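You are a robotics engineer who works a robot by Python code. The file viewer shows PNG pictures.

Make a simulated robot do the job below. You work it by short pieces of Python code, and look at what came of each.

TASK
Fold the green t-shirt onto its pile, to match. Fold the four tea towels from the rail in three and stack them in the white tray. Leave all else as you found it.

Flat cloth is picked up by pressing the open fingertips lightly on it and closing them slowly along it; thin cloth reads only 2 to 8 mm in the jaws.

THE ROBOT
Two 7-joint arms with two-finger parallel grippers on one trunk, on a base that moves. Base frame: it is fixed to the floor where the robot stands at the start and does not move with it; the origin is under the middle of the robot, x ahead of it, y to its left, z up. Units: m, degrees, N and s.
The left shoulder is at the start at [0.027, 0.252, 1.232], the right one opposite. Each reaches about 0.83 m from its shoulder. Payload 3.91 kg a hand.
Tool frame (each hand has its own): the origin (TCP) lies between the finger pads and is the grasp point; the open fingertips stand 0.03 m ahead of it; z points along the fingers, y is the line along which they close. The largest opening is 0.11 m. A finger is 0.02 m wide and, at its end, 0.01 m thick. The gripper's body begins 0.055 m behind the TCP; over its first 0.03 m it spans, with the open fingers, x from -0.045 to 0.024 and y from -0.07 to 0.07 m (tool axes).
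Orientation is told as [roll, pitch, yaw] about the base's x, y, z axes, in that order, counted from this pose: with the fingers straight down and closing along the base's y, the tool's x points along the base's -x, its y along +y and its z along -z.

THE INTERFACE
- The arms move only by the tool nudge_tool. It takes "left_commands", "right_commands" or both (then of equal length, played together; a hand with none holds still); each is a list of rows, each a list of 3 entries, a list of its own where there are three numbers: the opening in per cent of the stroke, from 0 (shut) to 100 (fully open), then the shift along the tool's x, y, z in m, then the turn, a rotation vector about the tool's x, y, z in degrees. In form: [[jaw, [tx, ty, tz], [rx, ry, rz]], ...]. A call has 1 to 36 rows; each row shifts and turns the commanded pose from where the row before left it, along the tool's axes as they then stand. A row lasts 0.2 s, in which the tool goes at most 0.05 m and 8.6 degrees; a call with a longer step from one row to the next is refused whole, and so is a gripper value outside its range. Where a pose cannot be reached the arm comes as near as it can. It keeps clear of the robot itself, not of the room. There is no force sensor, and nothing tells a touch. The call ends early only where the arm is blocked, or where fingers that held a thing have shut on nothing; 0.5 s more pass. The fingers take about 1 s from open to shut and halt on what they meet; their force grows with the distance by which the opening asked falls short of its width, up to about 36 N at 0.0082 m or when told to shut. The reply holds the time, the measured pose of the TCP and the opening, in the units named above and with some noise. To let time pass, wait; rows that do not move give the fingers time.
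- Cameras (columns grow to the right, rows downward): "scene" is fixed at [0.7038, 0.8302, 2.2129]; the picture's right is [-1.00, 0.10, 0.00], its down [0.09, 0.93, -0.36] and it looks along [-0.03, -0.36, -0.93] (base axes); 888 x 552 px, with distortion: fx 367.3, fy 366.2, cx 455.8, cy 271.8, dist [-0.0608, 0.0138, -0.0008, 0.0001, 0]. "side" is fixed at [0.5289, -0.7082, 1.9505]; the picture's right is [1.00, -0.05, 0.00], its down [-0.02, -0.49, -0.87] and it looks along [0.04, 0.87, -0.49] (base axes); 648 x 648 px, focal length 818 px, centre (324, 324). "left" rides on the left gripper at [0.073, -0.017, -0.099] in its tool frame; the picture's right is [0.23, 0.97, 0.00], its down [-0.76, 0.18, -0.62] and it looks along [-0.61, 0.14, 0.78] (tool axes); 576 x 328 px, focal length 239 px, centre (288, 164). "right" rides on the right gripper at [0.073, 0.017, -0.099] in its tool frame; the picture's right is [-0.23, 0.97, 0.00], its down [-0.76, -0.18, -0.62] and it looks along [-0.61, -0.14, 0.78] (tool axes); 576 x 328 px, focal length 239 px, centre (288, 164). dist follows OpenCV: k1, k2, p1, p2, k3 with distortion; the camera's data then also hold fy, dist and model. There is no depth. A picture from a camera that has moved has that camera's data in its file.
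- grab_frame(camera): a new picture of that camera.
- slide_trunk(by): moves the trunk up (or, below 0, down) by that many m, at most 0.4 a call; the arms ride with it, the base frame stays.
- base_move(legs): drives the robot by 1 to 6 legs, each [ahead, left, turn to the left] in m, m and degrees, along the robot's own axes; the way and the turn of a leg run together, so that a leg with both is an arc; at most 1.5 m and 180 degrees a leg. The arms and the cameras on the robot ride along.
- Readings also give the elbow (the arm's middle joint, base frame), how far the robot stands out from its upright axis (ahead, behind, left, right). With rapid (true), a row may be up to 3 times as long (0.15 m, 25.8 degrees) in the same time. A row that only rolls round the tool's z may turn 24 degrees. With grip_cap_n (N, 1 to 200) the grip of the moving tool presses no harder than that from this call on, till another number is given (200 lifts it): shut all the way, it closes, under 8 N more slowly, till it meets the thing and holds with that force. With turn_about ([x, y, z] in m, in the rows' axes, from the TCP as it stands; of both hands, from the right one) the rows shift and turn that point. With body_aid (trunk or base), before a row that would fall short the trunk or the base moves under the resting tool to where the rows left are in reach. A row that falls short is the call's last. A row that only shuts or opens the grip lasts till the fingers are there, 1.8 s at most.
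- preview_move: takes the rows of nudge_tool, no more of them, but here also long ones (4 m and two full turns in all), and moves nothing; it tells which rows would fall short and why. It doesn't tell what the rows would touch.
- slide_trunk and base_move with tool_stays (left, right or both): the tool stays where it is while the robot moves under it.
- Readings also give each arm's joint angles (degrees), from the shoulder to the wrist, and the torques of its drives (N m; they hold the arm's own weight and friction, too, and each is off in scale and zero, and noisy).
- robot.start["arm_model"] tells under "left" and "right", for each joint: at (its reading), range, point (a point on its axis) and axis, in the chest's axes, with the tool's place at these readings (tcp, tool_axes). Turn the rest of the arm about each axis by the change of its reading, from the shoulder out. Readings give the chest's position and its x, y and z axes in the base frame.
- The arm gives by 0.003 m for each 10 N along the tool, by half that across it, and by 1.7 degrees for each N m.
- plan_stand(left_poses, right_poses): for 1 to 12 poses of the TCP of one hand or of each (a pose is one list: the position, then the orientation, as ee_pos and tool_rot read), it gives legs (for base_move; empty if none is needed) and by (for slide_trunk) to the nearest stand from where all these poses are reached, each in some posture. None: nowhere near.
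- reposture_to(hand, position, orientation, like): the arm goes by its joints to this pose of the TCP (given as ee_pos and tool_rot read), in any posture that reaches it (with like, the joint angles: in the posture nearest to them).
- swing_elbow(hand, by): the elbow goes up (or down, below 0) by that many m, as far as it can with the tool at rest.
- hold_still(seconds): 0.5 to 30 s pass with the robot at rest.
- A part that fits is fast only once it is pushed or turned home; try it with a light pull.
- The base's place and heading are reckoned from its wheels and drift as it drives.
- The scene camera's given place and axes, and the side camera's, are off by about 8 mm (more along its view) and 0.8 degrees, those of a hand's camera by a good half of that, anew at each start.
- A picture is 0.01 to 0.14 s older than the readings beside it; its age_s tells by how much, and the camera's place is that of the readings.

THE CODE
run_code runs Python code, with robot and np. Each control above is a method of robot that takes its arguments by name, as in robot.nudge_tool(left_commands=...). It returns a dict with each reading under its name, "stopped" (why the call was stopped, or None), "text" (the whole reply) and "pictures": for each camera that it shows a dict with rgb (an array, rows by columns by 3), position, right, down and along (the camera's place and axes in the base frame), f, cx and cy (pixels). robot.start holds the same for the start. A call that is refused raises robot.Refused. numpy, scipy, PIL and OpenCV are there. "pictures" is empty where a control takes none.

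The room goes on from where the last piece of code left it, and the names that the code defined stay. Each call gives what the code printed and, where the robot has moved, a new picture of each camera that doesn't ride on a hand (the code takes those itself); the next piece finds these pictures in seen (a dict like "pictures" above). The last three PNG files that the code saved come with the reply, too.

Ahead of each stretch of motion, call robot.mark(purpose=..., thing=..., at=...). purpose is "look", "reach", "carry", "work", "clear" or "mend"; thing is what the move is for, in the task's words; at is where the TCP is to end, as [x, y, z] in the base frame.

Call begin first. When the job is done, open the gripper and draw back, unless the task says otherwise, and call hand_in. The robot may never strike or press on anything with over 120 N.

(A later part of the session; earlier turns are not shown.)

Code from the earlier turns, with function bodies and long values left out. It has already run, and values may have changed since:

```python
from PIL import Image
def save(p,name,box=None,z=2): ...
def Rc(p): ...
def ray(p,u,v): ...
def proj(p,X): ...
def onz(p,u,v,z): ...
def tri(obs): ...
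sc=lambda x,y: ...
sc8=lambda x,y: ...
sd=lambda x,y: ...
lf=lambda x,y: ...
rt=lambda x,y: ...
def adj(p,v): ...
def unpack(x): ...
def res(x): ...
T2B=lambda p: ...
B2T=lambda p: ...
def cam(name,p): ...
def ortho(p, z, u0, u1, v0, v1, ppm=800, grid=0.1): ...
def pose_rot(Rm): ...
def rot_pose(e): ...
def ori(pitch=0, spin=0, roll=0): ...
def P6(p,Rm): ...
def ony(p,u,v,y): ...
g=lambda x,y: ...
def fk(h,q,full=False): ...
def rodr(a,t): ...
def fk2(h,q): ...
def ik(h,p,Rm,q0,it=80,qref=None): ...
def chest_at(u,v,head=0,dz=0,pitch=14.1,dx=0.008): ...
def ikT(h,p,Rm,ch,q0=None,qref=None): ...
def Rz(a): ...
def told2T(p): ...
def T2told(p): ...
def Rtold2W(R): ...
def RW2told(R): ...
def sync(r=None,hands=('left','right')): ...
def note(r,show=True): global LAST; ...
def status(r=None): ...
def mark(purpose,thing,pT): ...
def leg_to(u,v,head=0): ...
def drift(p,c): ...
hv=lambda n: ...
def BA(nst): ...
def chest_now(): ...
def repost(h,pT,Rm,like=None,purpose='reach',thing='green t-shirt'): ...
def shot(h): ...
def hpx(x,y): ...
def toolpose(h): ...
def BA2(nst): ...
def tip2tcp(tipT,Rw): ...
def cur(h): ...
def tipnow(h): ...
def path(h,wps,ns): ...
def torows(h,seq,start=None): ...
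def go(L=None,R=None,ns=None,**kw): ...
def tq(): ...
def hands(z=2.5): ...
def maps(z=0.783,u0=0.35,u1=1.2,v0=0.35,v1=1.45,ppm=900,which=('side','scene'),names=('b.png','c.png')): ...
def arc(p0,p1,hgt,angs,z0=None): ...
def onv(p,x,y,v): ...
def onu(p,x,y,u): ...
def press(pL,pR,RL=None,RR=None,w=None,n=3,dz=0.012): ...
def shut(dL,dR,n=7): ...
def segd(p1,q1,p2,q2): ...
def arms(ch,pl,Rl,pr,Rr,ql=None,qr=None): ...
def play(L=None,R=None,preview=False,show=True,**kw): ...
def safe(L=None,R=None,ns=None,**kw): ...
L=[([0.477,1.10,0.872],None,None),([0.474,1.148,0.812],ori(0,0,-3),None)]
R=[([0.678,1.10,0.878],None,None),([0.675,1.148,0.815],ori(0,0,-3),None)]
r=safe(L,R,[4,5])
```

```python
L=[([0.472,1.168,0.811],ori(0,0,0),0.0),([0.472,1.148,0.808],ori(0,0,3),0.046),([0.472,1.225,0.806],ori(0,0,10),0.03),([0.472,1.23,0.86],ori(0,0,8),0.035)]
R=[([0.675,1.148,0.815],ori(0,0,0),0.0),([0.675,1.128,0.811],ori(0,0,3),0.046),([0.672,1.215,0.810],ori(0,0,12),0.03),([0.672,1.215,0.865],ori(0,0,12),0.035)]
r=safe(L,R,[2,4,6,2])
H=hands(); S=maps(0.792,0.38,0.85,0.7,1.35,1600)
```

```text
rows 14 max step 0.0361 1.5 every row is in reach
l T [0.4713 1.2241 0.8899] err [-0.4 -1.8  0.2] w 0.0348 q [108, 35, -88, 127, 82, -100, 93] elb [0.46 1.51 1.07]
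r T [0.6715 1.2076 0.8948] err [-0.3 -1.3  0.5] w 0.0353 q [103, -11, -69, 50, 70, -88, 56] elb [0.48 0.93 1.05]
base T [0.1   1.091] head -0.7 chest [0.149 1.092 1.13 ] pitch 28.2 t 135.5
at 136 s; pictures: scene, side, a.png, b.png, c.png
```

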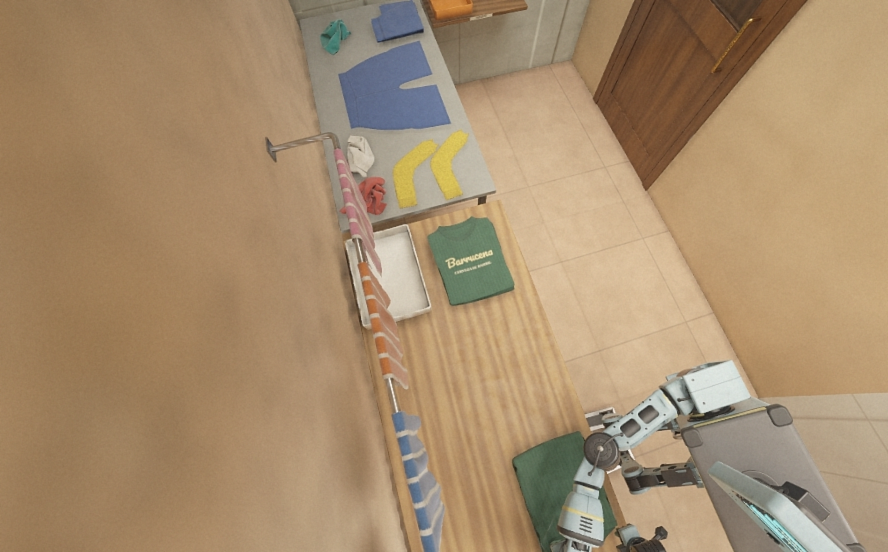

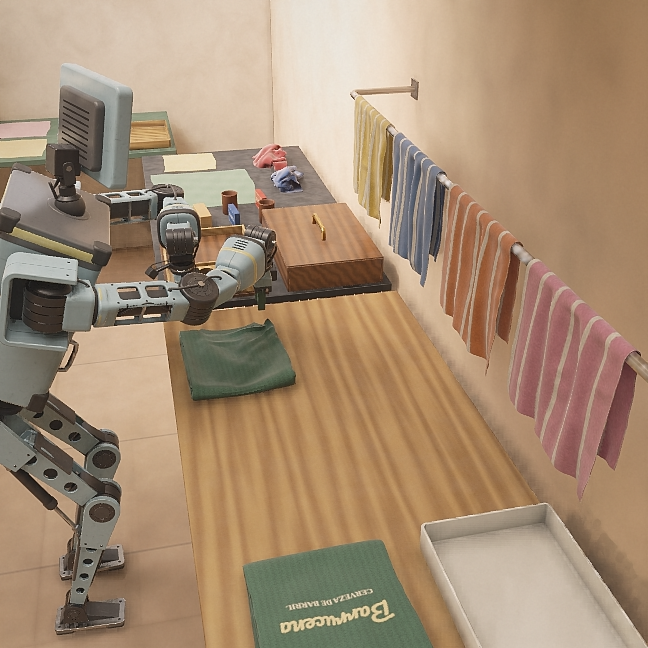

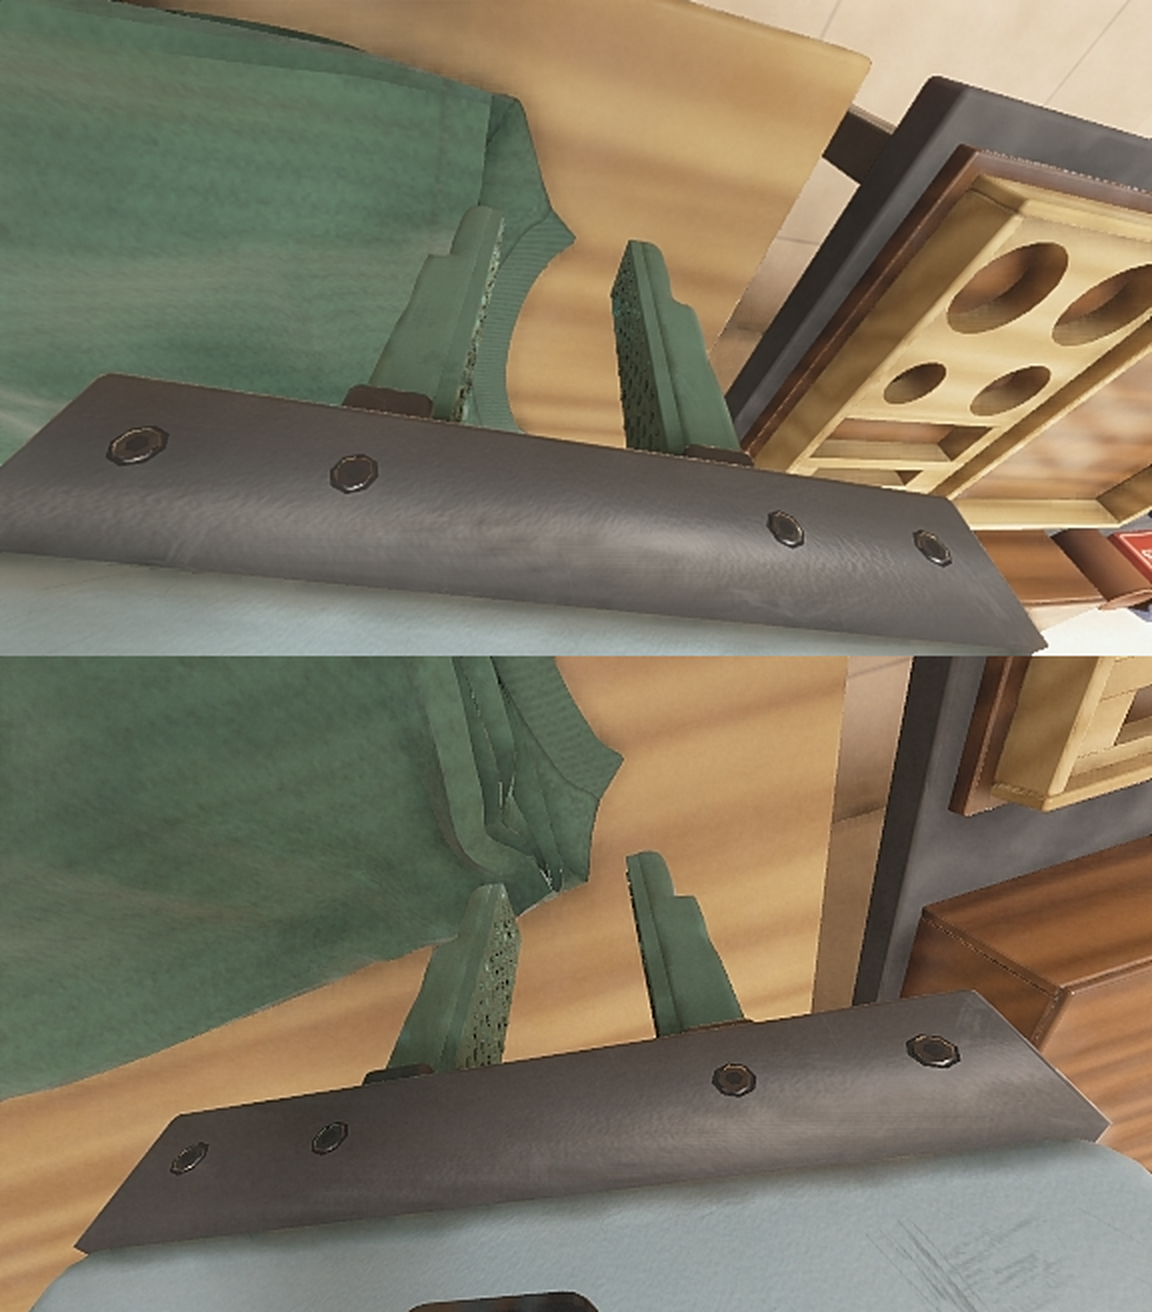

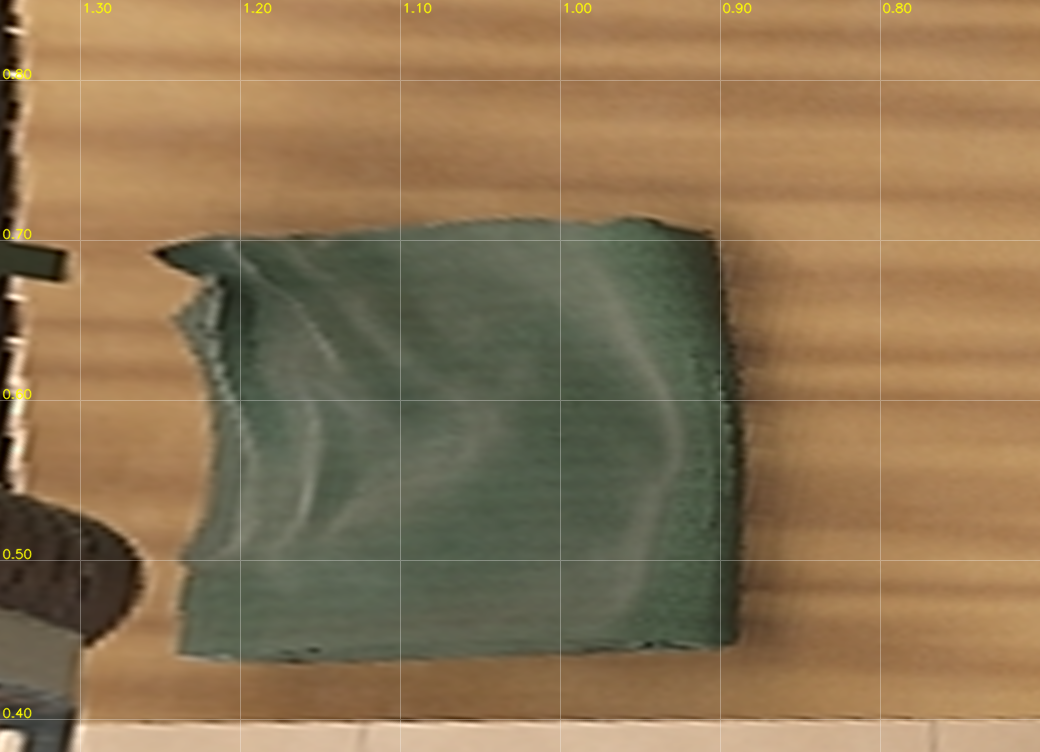

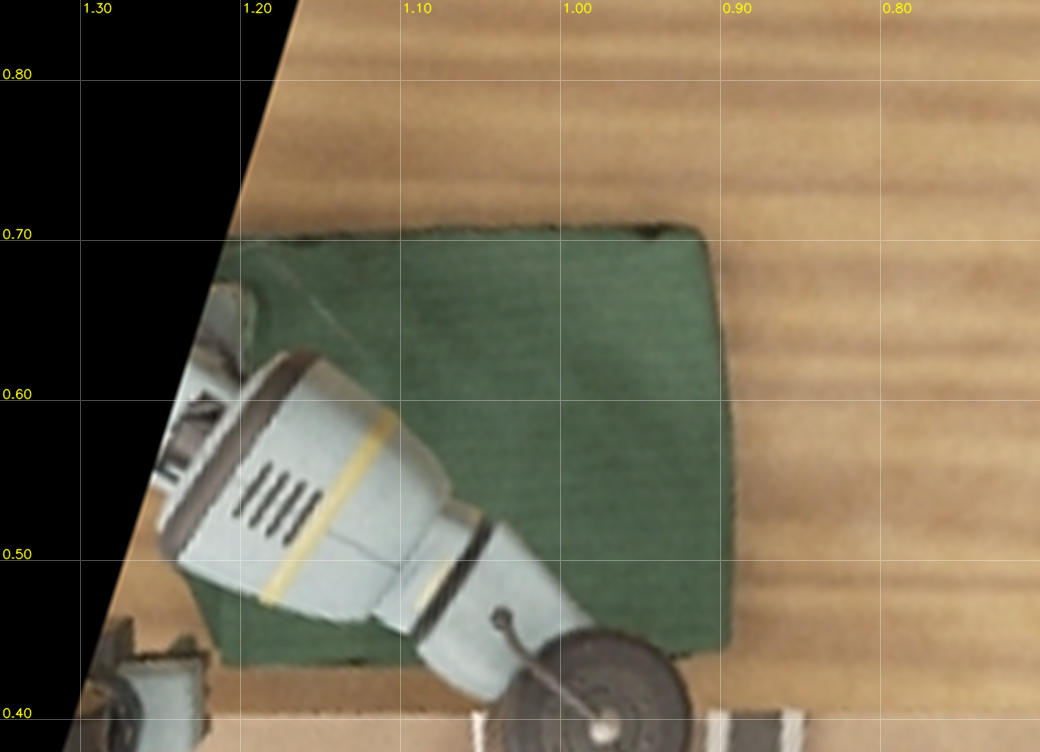

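```python
for (dz,pit,dx) in ((-0.106,28.1,0.052),(-0.05,21.5,0.03),(0,14.1,0.008)):
  for ub in (0.15,0.18):
    print('trunk',dz,'base',ub)
    ch=chest_at(ub,0,0,dz,pit,dx)
    for rel,z,roll in ((-0.14,1.16,0),(-0.25,1.16,-30),(-0.30,1.16,-50),(-0.33,1.16,-65),(-0.15,1.0,-30),(-0.08,0.93,-15),(0.0,0.83,0),(0.06,0.83,0),(0.12,0.83,12)):
        Rm=ori(0,0,roll); print(' ',rel,z,roll,arms(ch,[0.527,rel,z],Rm,[0.724,rel,z],Rm,[110,10,-80,100,80,-95,90],[108,14,-70,74,75,-100,56]))
```

```text
trunk -0.106 base 0.15
  -0.14 1.16 0 L [140, -14, -66, 69, 105, -113, 91] e0.000 c0.04 R [141, 18, -82, 62, 103, -113, 48] e0.000 c0.13 d0.13
  -0.25 1.16 -30 L [128, -17, -57, 73, 89, -90, 94] e0.000 c0.04 R [156, 17, -116, 67, 104, -113, 36] e0.000 c0.14 d0.10
  -0.3 1.16 -50 L [118, -16, -57, 81, 79, -72, 96] e0.000 c0.06 R [161, 13, -132, 73, 99, -111, 34] e0.000 c0.13 d0.10
  -0.33 1.16 -65 L [109, -16, -58, 86, 70, -58, 97] e0.000 c0.07 R [161, 11, -140, 78, 91, -112, 35] e0.000 c0.13 d0.10
  -0.15 1.0 -30 L [108, 3, -68, 106, 80, -82, 100] e0.000 c0.12 R [132, 11, -100, 72, 89, -112, 56] e0.000 c0.12 d0.15
  -0.08 0.93 -15 L [107, 8, -75, 110, 81, -90, 99] e0.000 c0.13 R [112, 8, -77, 71, 73, -112, 59] e0.000 c0.13 d0.16
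  0.0 0.83 0 L [102, 14, -87, 113, 75, -94, 97] e0.000 c0.15 R [101, 4, -75, 66, 70, -94, 59] e0.000 c0.12 d0.16
  0.06 0.83 0 L [101, 25, -86, 120, 75, -94, 94] e0.000 c0.17 R [103, -6, -76, 54, 69, -93, 58] e0.000 c0.10 d0.16
  0.12 0.83 12 L [104, 28, -90, 122, 77, -102, 94] e0.000 c0.18 R [101, -9, -72, 50, 70, -84, 56] e0.000 c0.09 d0.15
trunk -0.106 base 0.18
  -0.14 1.16 0 L [140, -14, -64, 74, 107, -113, 97] e0.000 c0.04 R [141, 22, -80, 72, 106, -113, 55] e0.000 c0.15 d0.15
  -0.25 1.16 -30 L [128, -18, -57, 79, 89, -90, 99] e0.000 c0.04 R [159, 21, -116, 76, 107, -113, 42] e0.000 c0.15 d0.12
  -0.3 1.16 -50 L [118, -17, -58, 86, 77, -72, 102] e0.000 c0.06 R [164, 16, -132, 82, 101, -111, 39] e0.000 c0.14 d0.11
  -0.33 1.16 -65 L [110, -16, -59, 91, 67, -58, 103] e0.000 c0.07 R [165, 12, -141, 86, 95, -112, 40] e0.000 c0.13 d0.11
  -0.15 1.0 -30 L [108, 2, -69, 111, 79, -83, 105] e0.000 c0.12 R [133, 14, -100, 81, 92, -112, 62] e0.000 c0.12 d0.17
  -0.08 0.93 -15 L [106, 8, -76, 115, 80, -91, 105] e0.000 c0.13 R [112, 11, -78, 80, 77, -112, 65] e0.000 c0.13 d0.17
  0.0 0.83 0 L [101, 14, -88, 118, 74, -95, 102] e0.000 c0.15 R [100, 7, -76, 75, 70, -96, 65] e0.000 c0.13 d0.17
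  0.06 0.83 0 L [101, 25, -87, 126, 74, -94, 99] e0.000 c0.17 R [101, -2, -77, 64, 69, -94, 65] e0.000 c0.11 d0.17
  0.12 0.83 12 L [103, 28, -91, 127, 77, -103, 99] e0.000 c0.18 R [99, -6, -73, 61, 69, -85, 63] e0.000 c0.10 d0.17
trunk -0.05 base 0.15
  -0.14 1.16 0 L [125, -13, -69, 73, 99, -110, 91] e0.000 c0.05 R [124, 18, -74, 64, 92, -113, 48] e0.000 c0.14 d0.13
  -0.25 1.16 -30 L [116, -15, -63, 76, 87, -85, 92] e0.000 c0.07 R [139, 19, -108, 68, 94, -112, 39] e0.000 c0.14 d0.11
  -0.3 1.16 -50 L [106, -13, -63, 82, 78, -66, 93] e0.000 c0.08 R [144, 15, -125, 72, 90, -112, 38] e0.000 c0.13 d0.11
  -0.33 1.16 -65 L [98, -13, -63, 85, 70, -52, 92] e0.000 c0.09 R [145, 11, -137, 75, 86, -112, 39] e0.000 c0.12 d0.11
  -0.15 1.0 -30 L [97, 5, -74, 104, 77, -76, 95] e0.000 c0.13 R [115, 10, -94, 67, 77, -112, 53] e0.000 c0.13 d0.15
  -0.08 0.93 -15 L [97, 10, -82, 106, 76, -83, 94] e0.000 c0.14 R [102, 6, -81, 64, 70, -105, 55] e0.000 c0.13 d0.15
  0.0 0.83 0 L [93, 14, -93, 105, 70, -87, 92] e0.000 c0.15 R [92, 0, -79, 54, 68, -87, 52] e0.000 c0.12 d0.15
  0.06 0.83 0 L [92, 25, -93, 113, 70, -86, 89] e0.000 c0.17 R [94, -11, -79, 38, 68, -84, 49] e0.000 c0.09 d0.14
  0.12 0.83 12 L [95, 27, -97, 114, 71, -95, 89] e0.000 c0.18 R [92, -16, -74, 31, 71, -76, 45] e0.000 c0.09 d0.13
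trunk -0.05 base 0.18
  -0.14 1.16 0 L [125, -13, -67, 79, 100, -110, 97] e0.000 c0.05 R [124, 22, -73, 74, 96, -113, 54] e0.000 c0.15 d0.15
  -0.25 1.16 -30 L [116, -15, -63, 82, 87, -85, 98] e0.000 c0.07 R [142, 23, -109, 77, 98, -112, 45] e0.000 c0.15 d0.13
  -0.3 1.16 -50 L [106, -13, -64, 88, 75, -67, 99] e0.000 c0.08 R [147, 18, -126, 81, 93, -112, 43] e0.000 c0.14 d0.12
  -0.33 1.16 -65 L [98, -13, -65, 91, 66, -53, 99] e0.000 c0.09 R [149, 14, -137, 84, 89, -112, 44] e0.000 c0.13 d0.12
  -0.15 1.0 -30 L [97, 5, -75, 109, 75, -77, 100] e0.000 c0.13 R [116, 13, -96, 76, 81, -113, 60] e0.000 c0.14 d0.16
  -0.08 0.93 -15 L [96, 10, -83, 112, 75, -84, 100] e0.000 c0.14 R [101, 10, -81, 74, 71, -107, 61] e0.000 c0.14 d0.16
  0.0 0.83 0 L [92, 14, -94, 111, 69, -88, 97] e0.000 c0.15 R [91, 4, -79, 65, 68, -88, 59] e0.000 c0.13 d0.16
  0.06 0.83 0 L [92, 25, -94, 118, 68, -87, 94] e0.000 c0.18 R [92, -6, -80, 53, 68, -87, 58] e0.000 c0.11 d0.16
  0.12 0.83 12 L [95, 27, -98, 120, 70, -95, 94] e0.000 c0.18 R [90, -9, -76, 48, 69, -78, 55] e0.000 c0.10 d0.15
trunk 0 base 0.15
  -0.14 1.16 0 L [114, -11, -75, 74, 96, -104, 88] e0.000 c0.08 R [109, 17, -69, 62, 84, -111, 45] e0.000 c0.15 d0.13
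  -0.25 1.16 -30 L [105, -13, -69, 77, 86, -79, 89] e0.000 c0.09 R [122, 19, -101, 65, 85, -112, 39] e0.000 c0.15 d0.11
  -0.3 1.16 -50 L [95, -11, -68, 81, 77, -61, 89] e0.000 c0.09 R [127, 16, -120, 68, 82, -112, 38] e0.000 c0.14 d0.11
  -0.33 1.16 -65 L [86, -11, -68, 83, 71, -47, 86] e0.000 c0.10 R [128, 12, -132, 69, 79, -112, 39] e0.000 c0.13 d0.11
  -0.15 1.0 -30 L [87, 7, -80, 100, 75, -70, 90] e0.000 c0.13 R [99, 6, -90, 58, 67, -110, 48] e0.000 c0.13 d0.14
  -0.08 0.93 -15 L [87, 10, -87, 101, 74, -77, 89] e0.000 c0.14 R [92, 2, -85, 53, 68, -97, 49] e0.000 c0.12 d0.14
  0.0 0.83 0 L [83, 13, -98, 97, 68, -80, 87] e0.000 c0.15 R [83, -7, -81, 34, 69, -78, 42] e0.000 c0.10 d0.12
  0.06 0.83 0 L [83, 23, -98, 104, 67, -79, 85] e0.000 c0.17 R [85, -21, -89, 15, 78, -73, 37] e0.007 c0.08 d0.11
  0.12 0.83 12 L [86, 24, -102, 105, 67, -87, 85] e0.000 c0.17 R [84, -21, -89, 17, 87, -64, 36] e0.012 c0.08 d0.12
trunk 0 base 0.18
  -0.14 1.16 0 L [114, -11, -74, 80, 98, -104, 94] e0.000 c0.08 R [107, 21, -68, 73, 86, -113, 52] e0.000 c0.16 d0.14
  -0.25 1.16 -30 L [104, -12, -69, 82, 85, -80, 95] e0.000 c0.09 R [125, 23, -103, 75, 89, -112, 46] e0.000 c0.16 d0.13
  -0.3 1.16 -50 L [95, -11, -69, 87, 74, -61, 95] e0.000 c0.09 R [131, 19, -122, 78, 86, -112, 45] e0.000 c0.14 d0.12
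  -0.33 1.16 -65 L [86, -11, -70, 88, 66, -47, 94] e0.000 c0.10 R [132, 14, -134, 79, 83, -112, 46] e0.000 c0.13 d0.13
  -0.15 1.0 -30 L [87, 7, -81, 105, 72, -70, 96] e0.000 c0.13 R [99, 11, -90, 69, 70, -112, 55] e0.000 c0.14 d0.15
  -0.08 0.93 -15 L [87, 10, -88, 106, 72, -77, 95] e0.000 c0.14 R [91, 7, -85, 65, 69, -100, 56] e0.000 c0.13 d0.15
  0.0 0.83 0 L [83, 13, -99, 103, 66, -80, 92] e0.000 c0.15 R [81, 0, -83, 51, 67, -81, 52] e0.000 c0.12 d0.15
  0.06 0.83 0 L [83, 24, -99, 110, 65, -80, 90] e0.000 c0.17 R [82, -13, -83, 33, 68, -79, 48] e0.000 c0.09 d0.14
  0.12 0.83 12 L [85, 25, -103, 111, 66, -88, 90] e0.000 c0.18 R [81, -19, -77, 23, 72, -70, 41] e0.000 c0.08 d0.13
at 136 s; pictures: none, as the robot has not moved
```

```python
mark('reach','green t-shirt',[0.478,0.91,0.81])
L=[([0.478,1.025,0.862],ori(0,0,8),0.052)];R=[([0.675,1.033,0.868],ori(0,0,8),0.052)]
r=safe(L,R,[6])
r=robot.base_move(legs=[leg_to(0.10,0.975)]); note(r,False); sync(r); status(r)
H=hands()
Image.fromarray(ortho(H['left'],0.786,0.4,0.76,0.82,1.05,2500,0.05)).save('b.png')
Image.fromarray(ortho(H['right'],0.792,0.4,0.76,0.82,1.05,2500,0.05)).save('c.png')
```

```text
rows 6 max step 0.0342 0.7 every row is in reach
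l T [0.4778 1.0196 0.8919] err [-0.  -1.3  0.2] w 0.0518 q [110, -2, -90, 97, 84, -99, 99] elb [0.5  1.3  1.08]
r T [0.6743 1.0282 0.8976] err [-0.6 -0.7 -0.1] w 0.0523 q [100, 16, -68, 78, 74, -96, 56] elb [0.48 0.77 1.03]
base T [0.1   1.091] head -0.7 chest [0.149 1.093 1.131] pitch 28.1 t 137.3
l T [0.4781 0.9103 0.8918] err [0. 0. 0.] w 0.0518 q [110, -2, -90, 97, 84, -99, 99] elb [0.5  1.19 1.08]
r T [0.6747 0.9212 0.8976] err [0. 0. 0.] w 0.0523 q [100, 16, -68, 78, 74, -96, 56] elb [0.48 0.66 1.03]
base T [0.101 0.98 ] head 0.1 chest [0.149 0.979 1.131] pitch 28.1 t 139.1
at 139 s; pictures: scene, side, a.png, b.png, c.png
```

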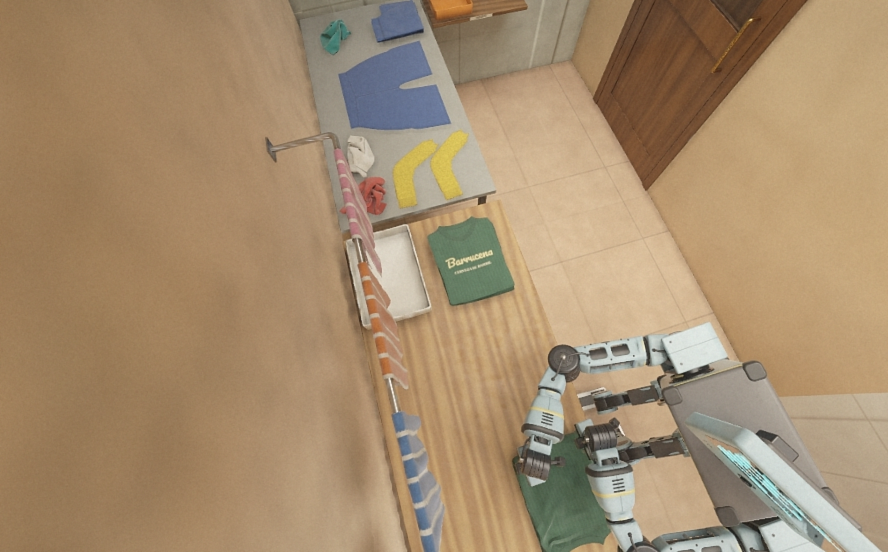

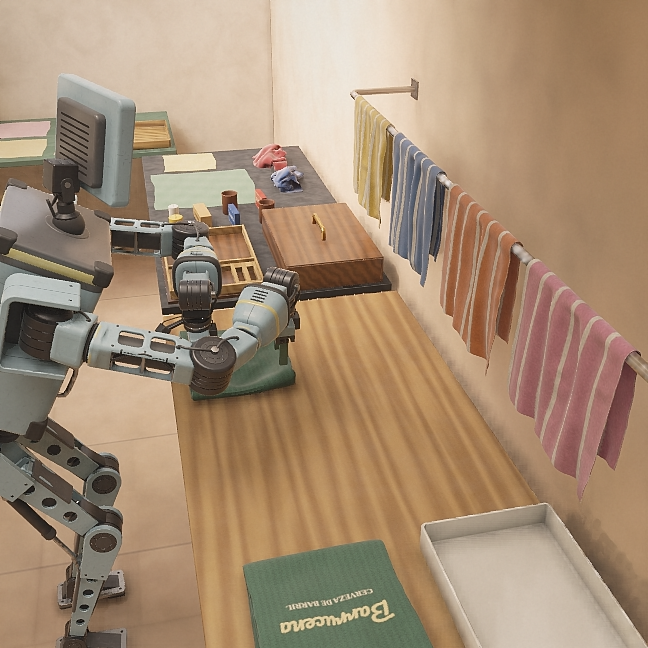

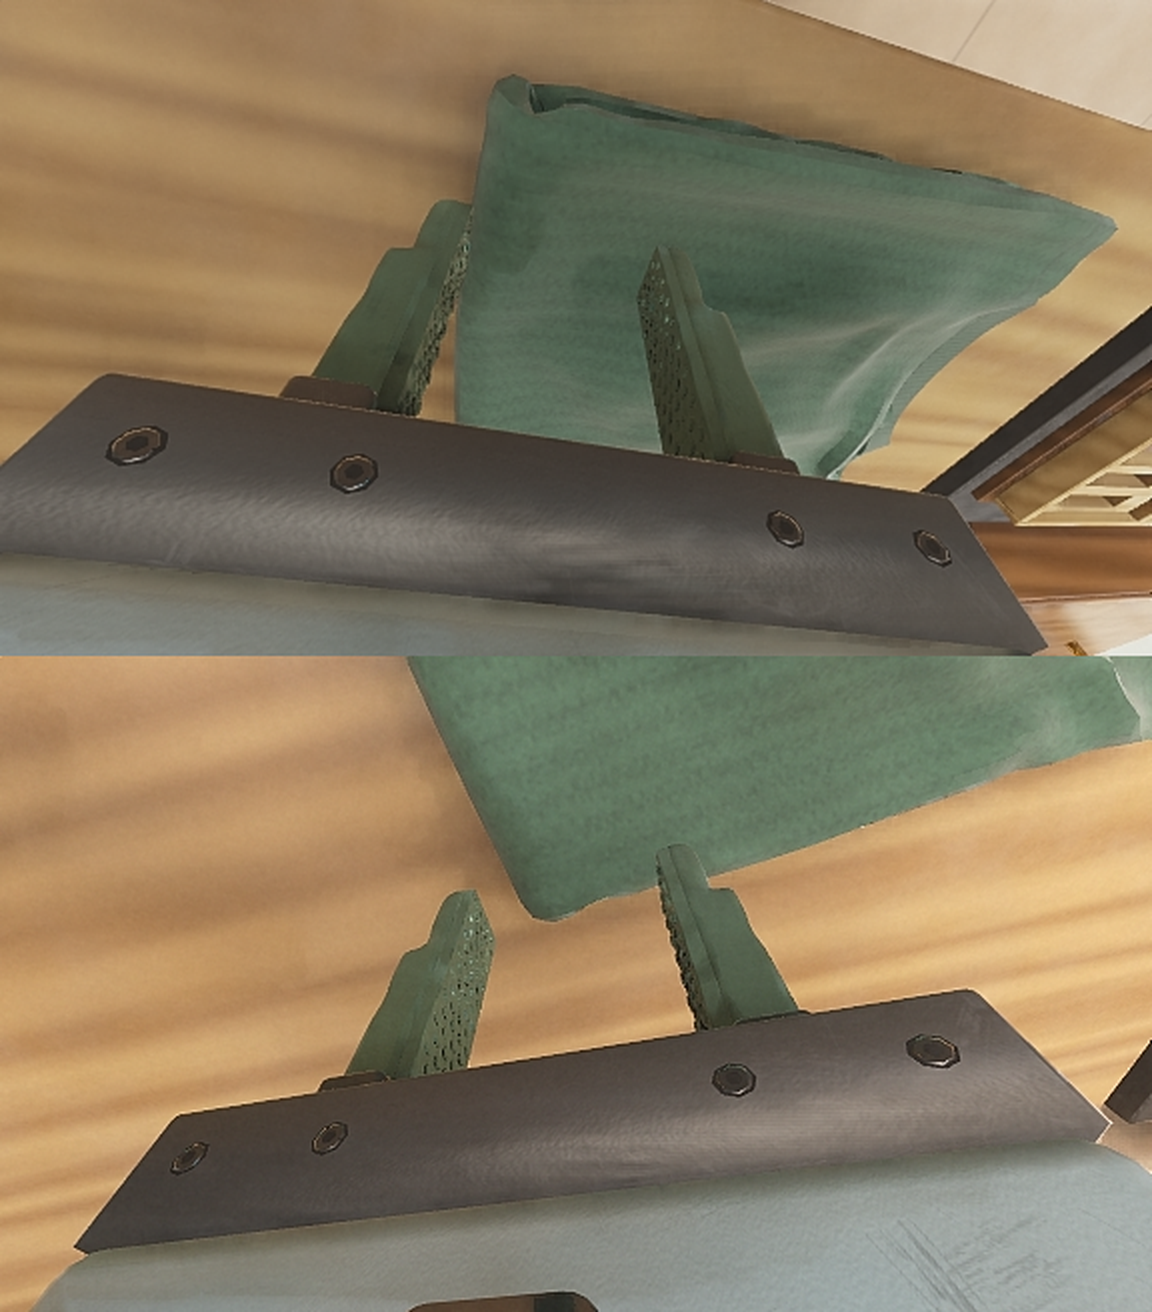

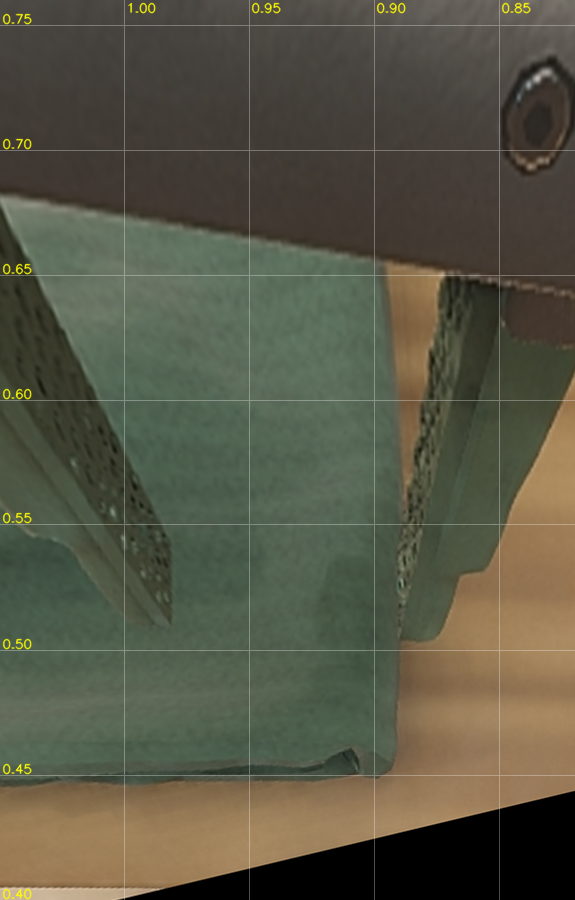

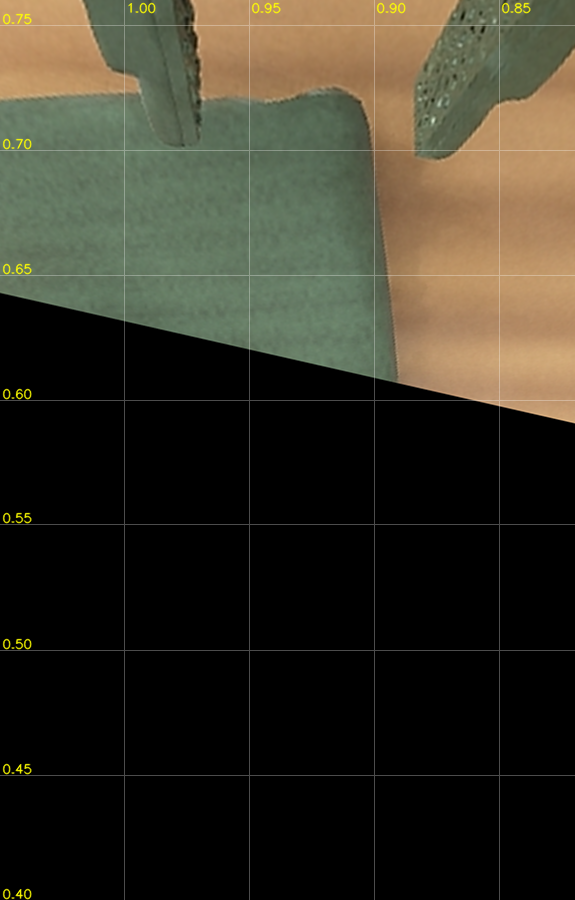

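```python
ez=press([0.483,0.909,0.7795],[0.677,0.916,0.786],ori(0,0,9.5),ori(0,0,9.5),0.052,n=3,dz=0.018); tq()
H=hands()
```

```text
l T [0.4829 0.9035 0.812 ] err [-0.  -0.5  2.9] w 0.0516 q [104, -4, -97, 90, 76, -94, 96] elb [0.49 1.18 1.03]
r T [0.677  0.9104 0.8186] err [ 0.1 -0.6  3. ] w 0.0523 q [93, 17, -69, 75, 69, -88, 52] elb [0.47 0.65 0.99]
base T [0.101 0.98 ] head 0.1 chest [0.148 0.979 1.131] pitch 28.1 t 140.6
press mm {'left': np.float64(2.9), 'right': np.float64(3.0)}
l tip [0.483  0.9085 0.7824] tq [14.29, -1.86, 4.55, 2.22, 0.02, 0.6, 0.03]
r tip [0.6771 0.9153 0.789 ] tq [17.51, -1.51, 3.76, 2.17, 0.11, 0.19, -0.02]
at 141 s; pictures: scene, side, a.png
```

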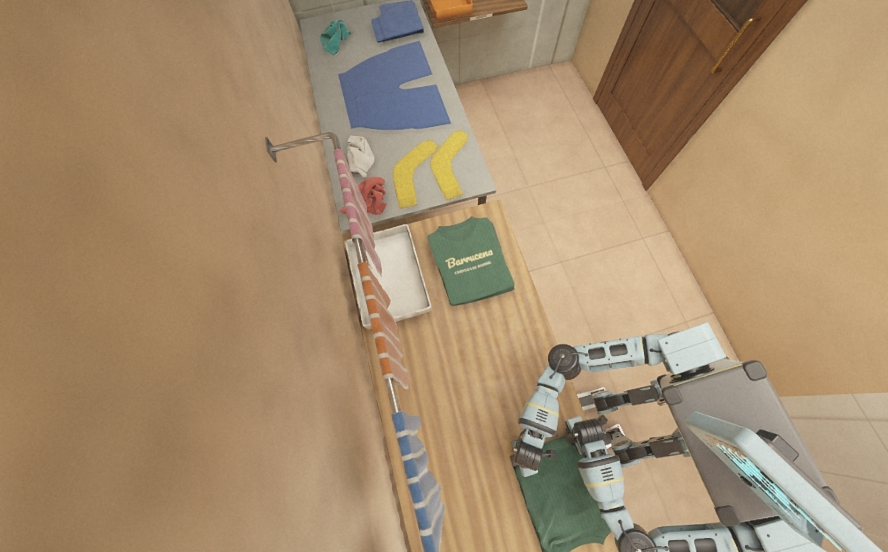

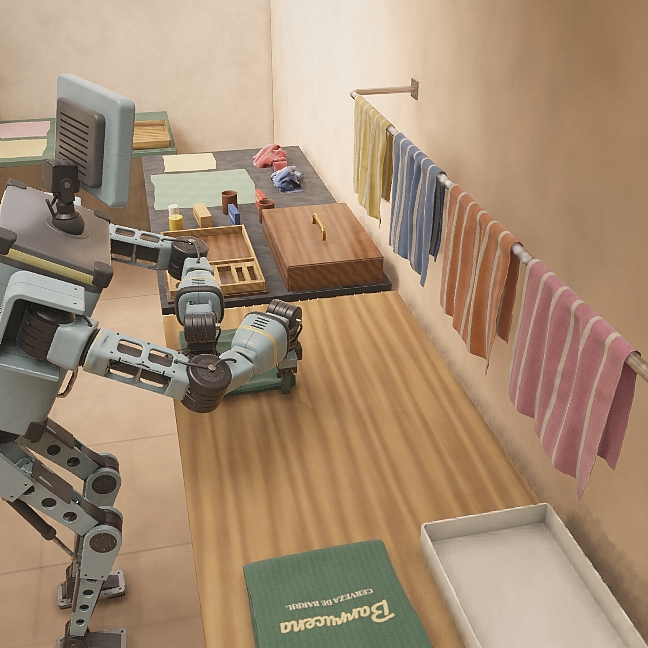

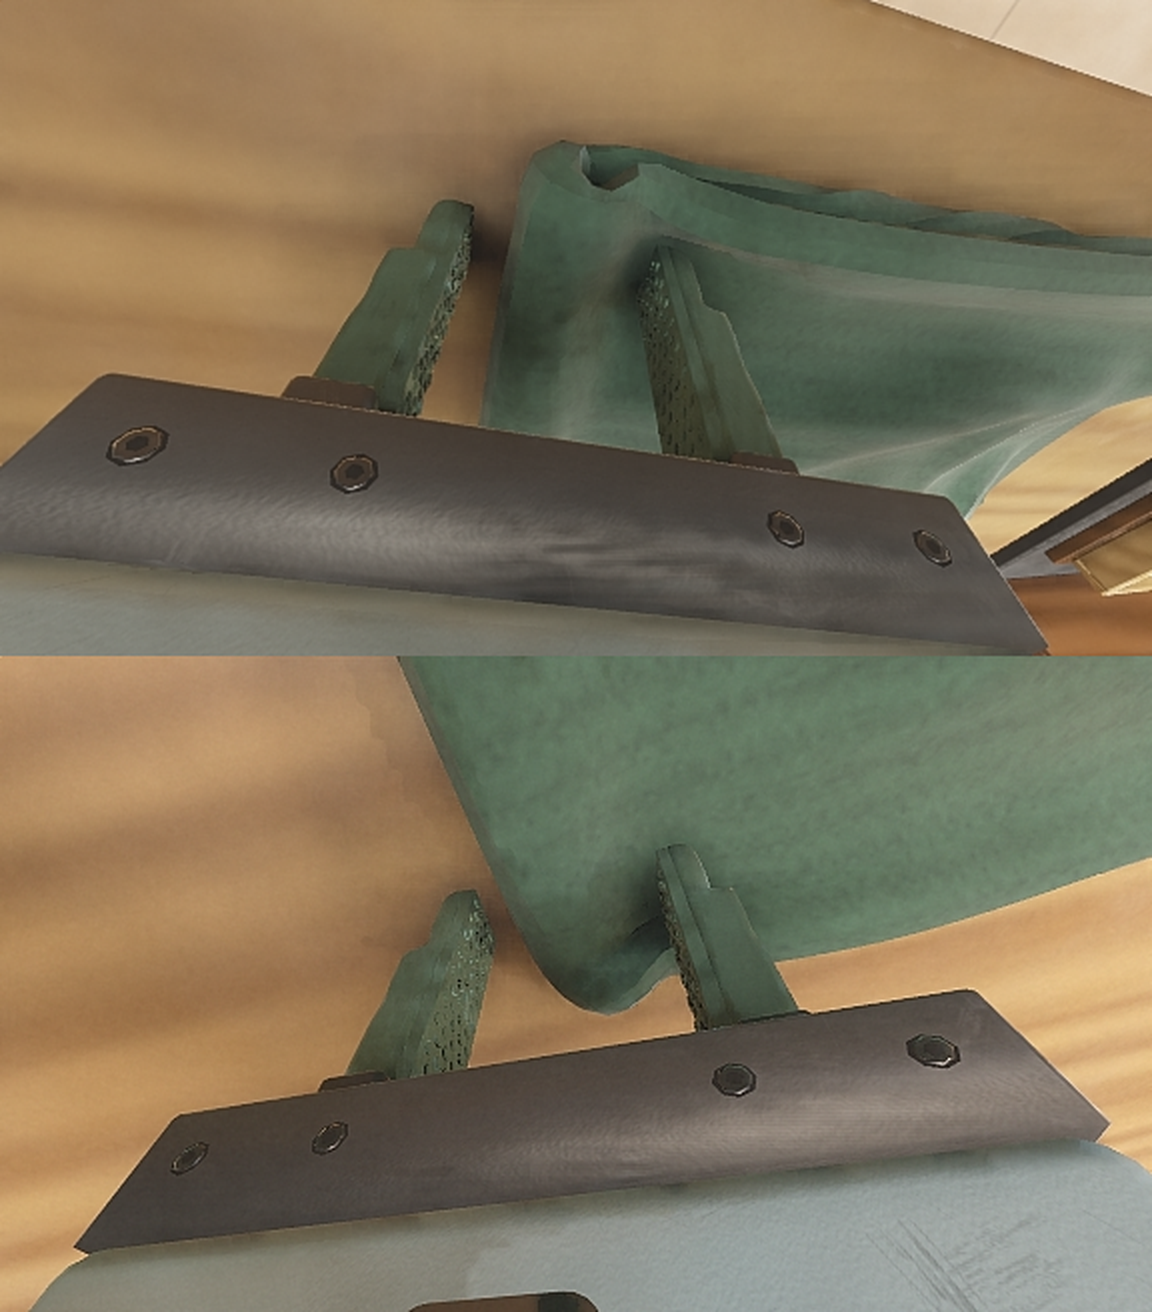

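```python
L=[([0.483,0.928,0.781],ori(0,0,17),0.014),(None,None,0.0),(None,None,0.0)]
R=[([0.677,0.935,0.7875],ori(0,0,17),0.014),(None,None,0.0),(None,None,0.0)]
r=safe(L,R,[7,2,1]); tq()
H=hands()
```

```text
rows 10 max step 0.0041 1.1 every row is in reach
l T [0.4832 0.9183 0.814 ] err [ 0.4 -0.9  4.3] w 0.0082 q [105, -6, -99, 88, 79, -99, 96] elb [0.48 1.17 1.04]
r T [0.6764 0.927  0.8207] err [-0.8  0.7  4.5] w 0.0077 q [90, 18, -66, 76, 71, -83, 50] elb [0.46 0.65 0.98]
base T [0.101 0.98 ] head 0.1 chest [0.148 0.979 1.131] pitch 28.0 t 144.4
l tip [0.4834 0.9272 0.7854] tq [13.27, -2.37, 3.34, 2.01, 0.32, 0.59, 0.04]
r tip [0.6765 0.936  0.7921] tq [16.16, 1.44, 3.03, 1.37, -0.63, -0.42, -0.01]
at 144 s; pictures: scene, side, a.png
```

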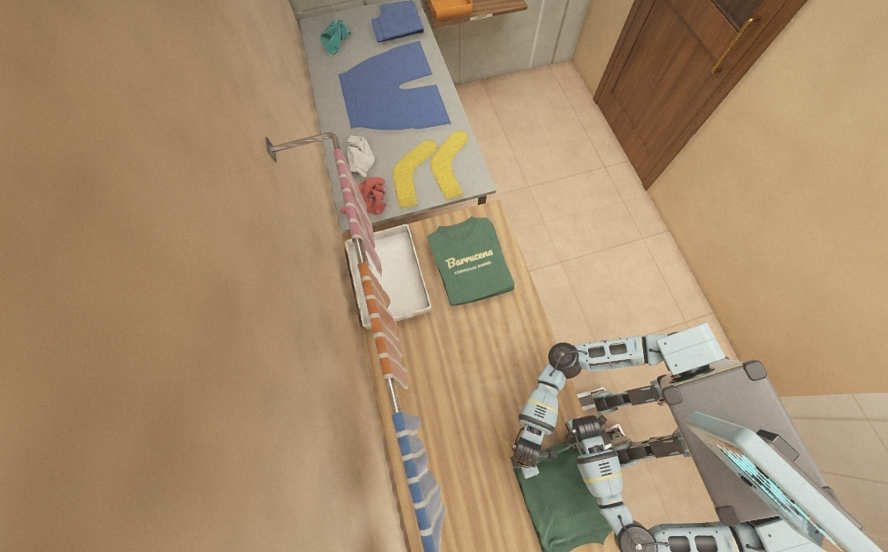

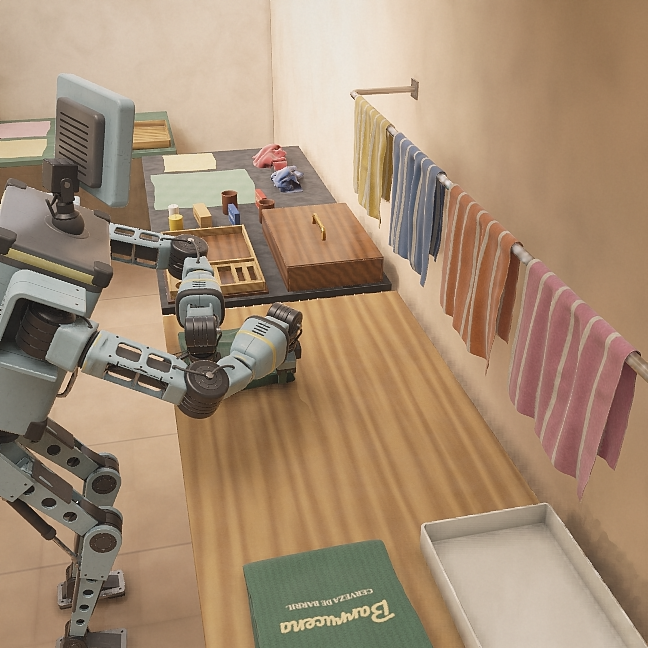

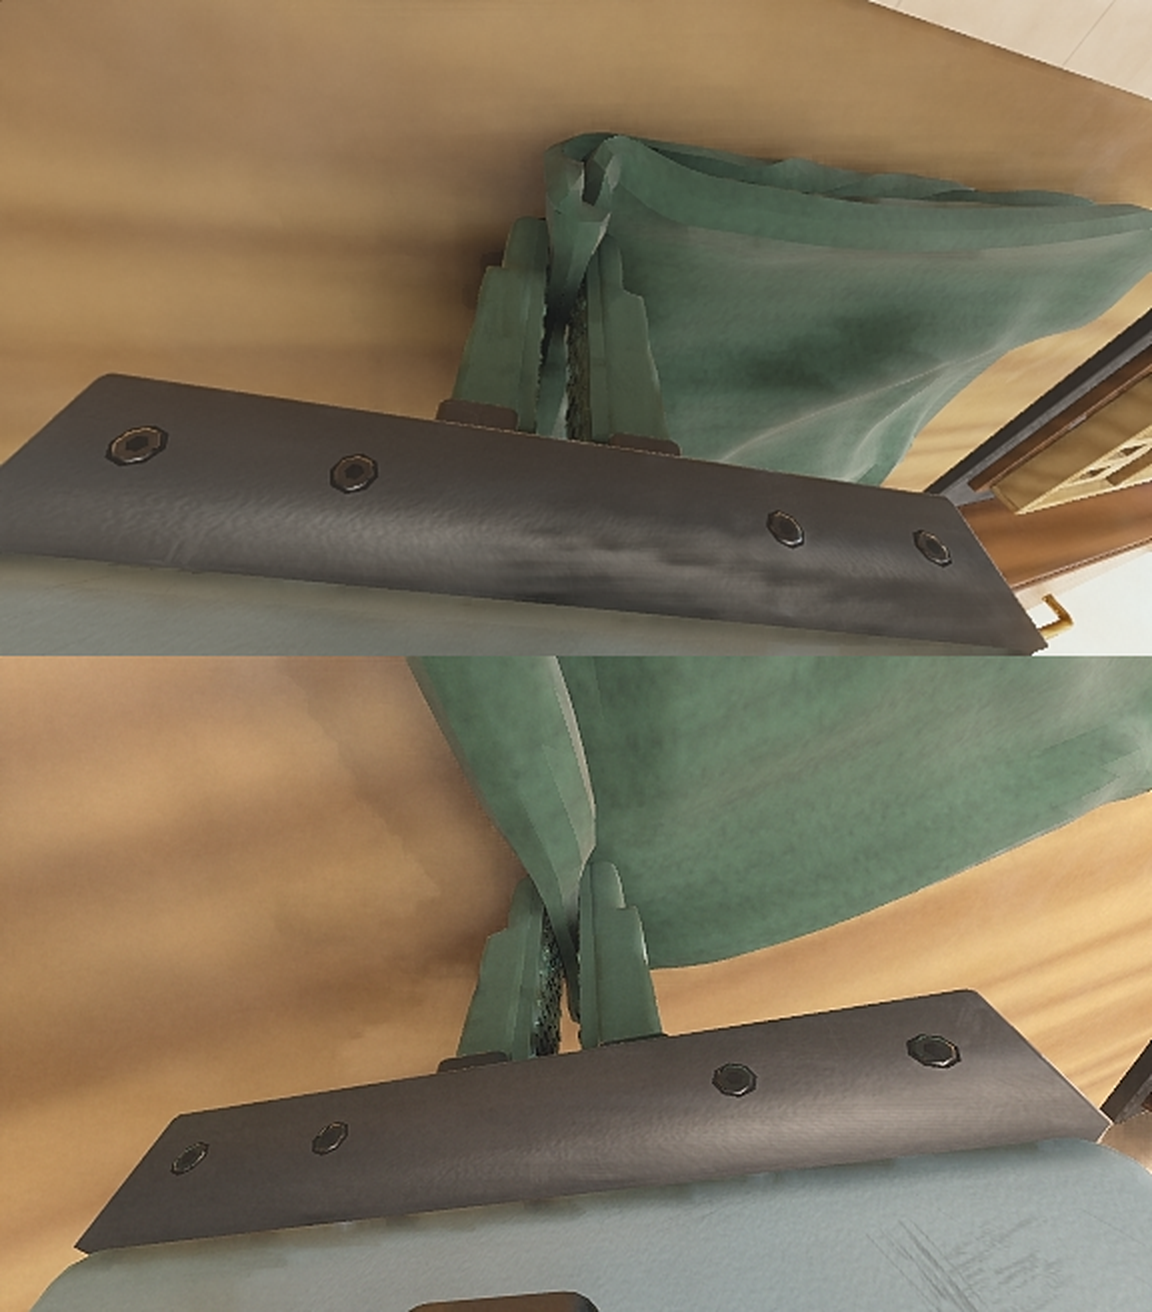

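```python
mark('carry','green t-shirt',[0.529,0.28,0.86])
r=safe([([0.483,0.93,0.82],ori(0,0,12),None)],[([0.677,0.937,0.826],ori(0,0,12),None)],[2])
r=robot.slide_trunk(by=0.09); note(r,False); sync(r); status(r); print(r['text'].split('\n')[0:1],r['stopped'])
L=[([0.475,0.90,1.04],ori(0,0,0),None),([0.455,0.80,1.18],ori(0,0,-18),None)]
R=[([0.669,0.905,1.046],ori(0,0,0),None),([0.649,0.802,1.186],ori(0,0,-18),None)]
r=safe(L,R,[6,8])
H=hands(); S={c:shot(c) for c in('side','scene')}; save(S['side'],'b.png',(100,180,380,460),4)
```

```text
rows 2 max step 0.02 2.5 every row is in reach
l T [0.4829 0.9233 0.8498] err [ 0.  -0.4  0.5] w 0.0077 q [108, -2, -94, 95, 80, -99, 97] elb [0.49 1.19 1.06]
r T [0.6771 0.9297 0.8556] err [ 0.2 -1.   0.3] w 0.0072 q [96, 16, -68, 76, 72, -89, 55] elb [0.47 0.66 1.01]
base T [0.101 0.979] head 0.1 chest [0.149 0.979 1.13 ] pitch 28.2 t 145.3
l T [0.4831 0.9232 0.9381] err [0. 0. 0.] w 0.0077 q [80, -3, -79, 88, 62, -113, 85] elb [0.43 1.18 1.08]
r T [0.6771 0.9301 0.9433] err [0. 0. 0.] w 0.0072 q [76, 6, -48, 64, 54, -98, 42] elb [0.43 0.71 1.07]
base T [0.101 0.98 ] head 0.1 chest [0.115 0.978 1.227] pitch 16.1 t 147.1
['clock: 147.1'] None
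rows 14 max step 0.024 2.3 every row is in reach
l T [0.4543 0.81   1.2105] err [-0.8  0.6  2. ] w 0.0074 q [113, -9, -67, 85, 93, -95, 96] elb [0.45 1.15 1.27]
r T [0.6479 0.8101 1.2165] err [-0.9 -1.3  2. ] w 0.0072 q [126, 19, -92, 69, 94, -114, 48] elb [0.44 0.65 1.33]
base T [0.101 0.979] head 0.1 chest [0.114 0.978 1.227] pitch 16.1 t 150.8
at 153 s; pictures: scene, side, a.png, b.png
```

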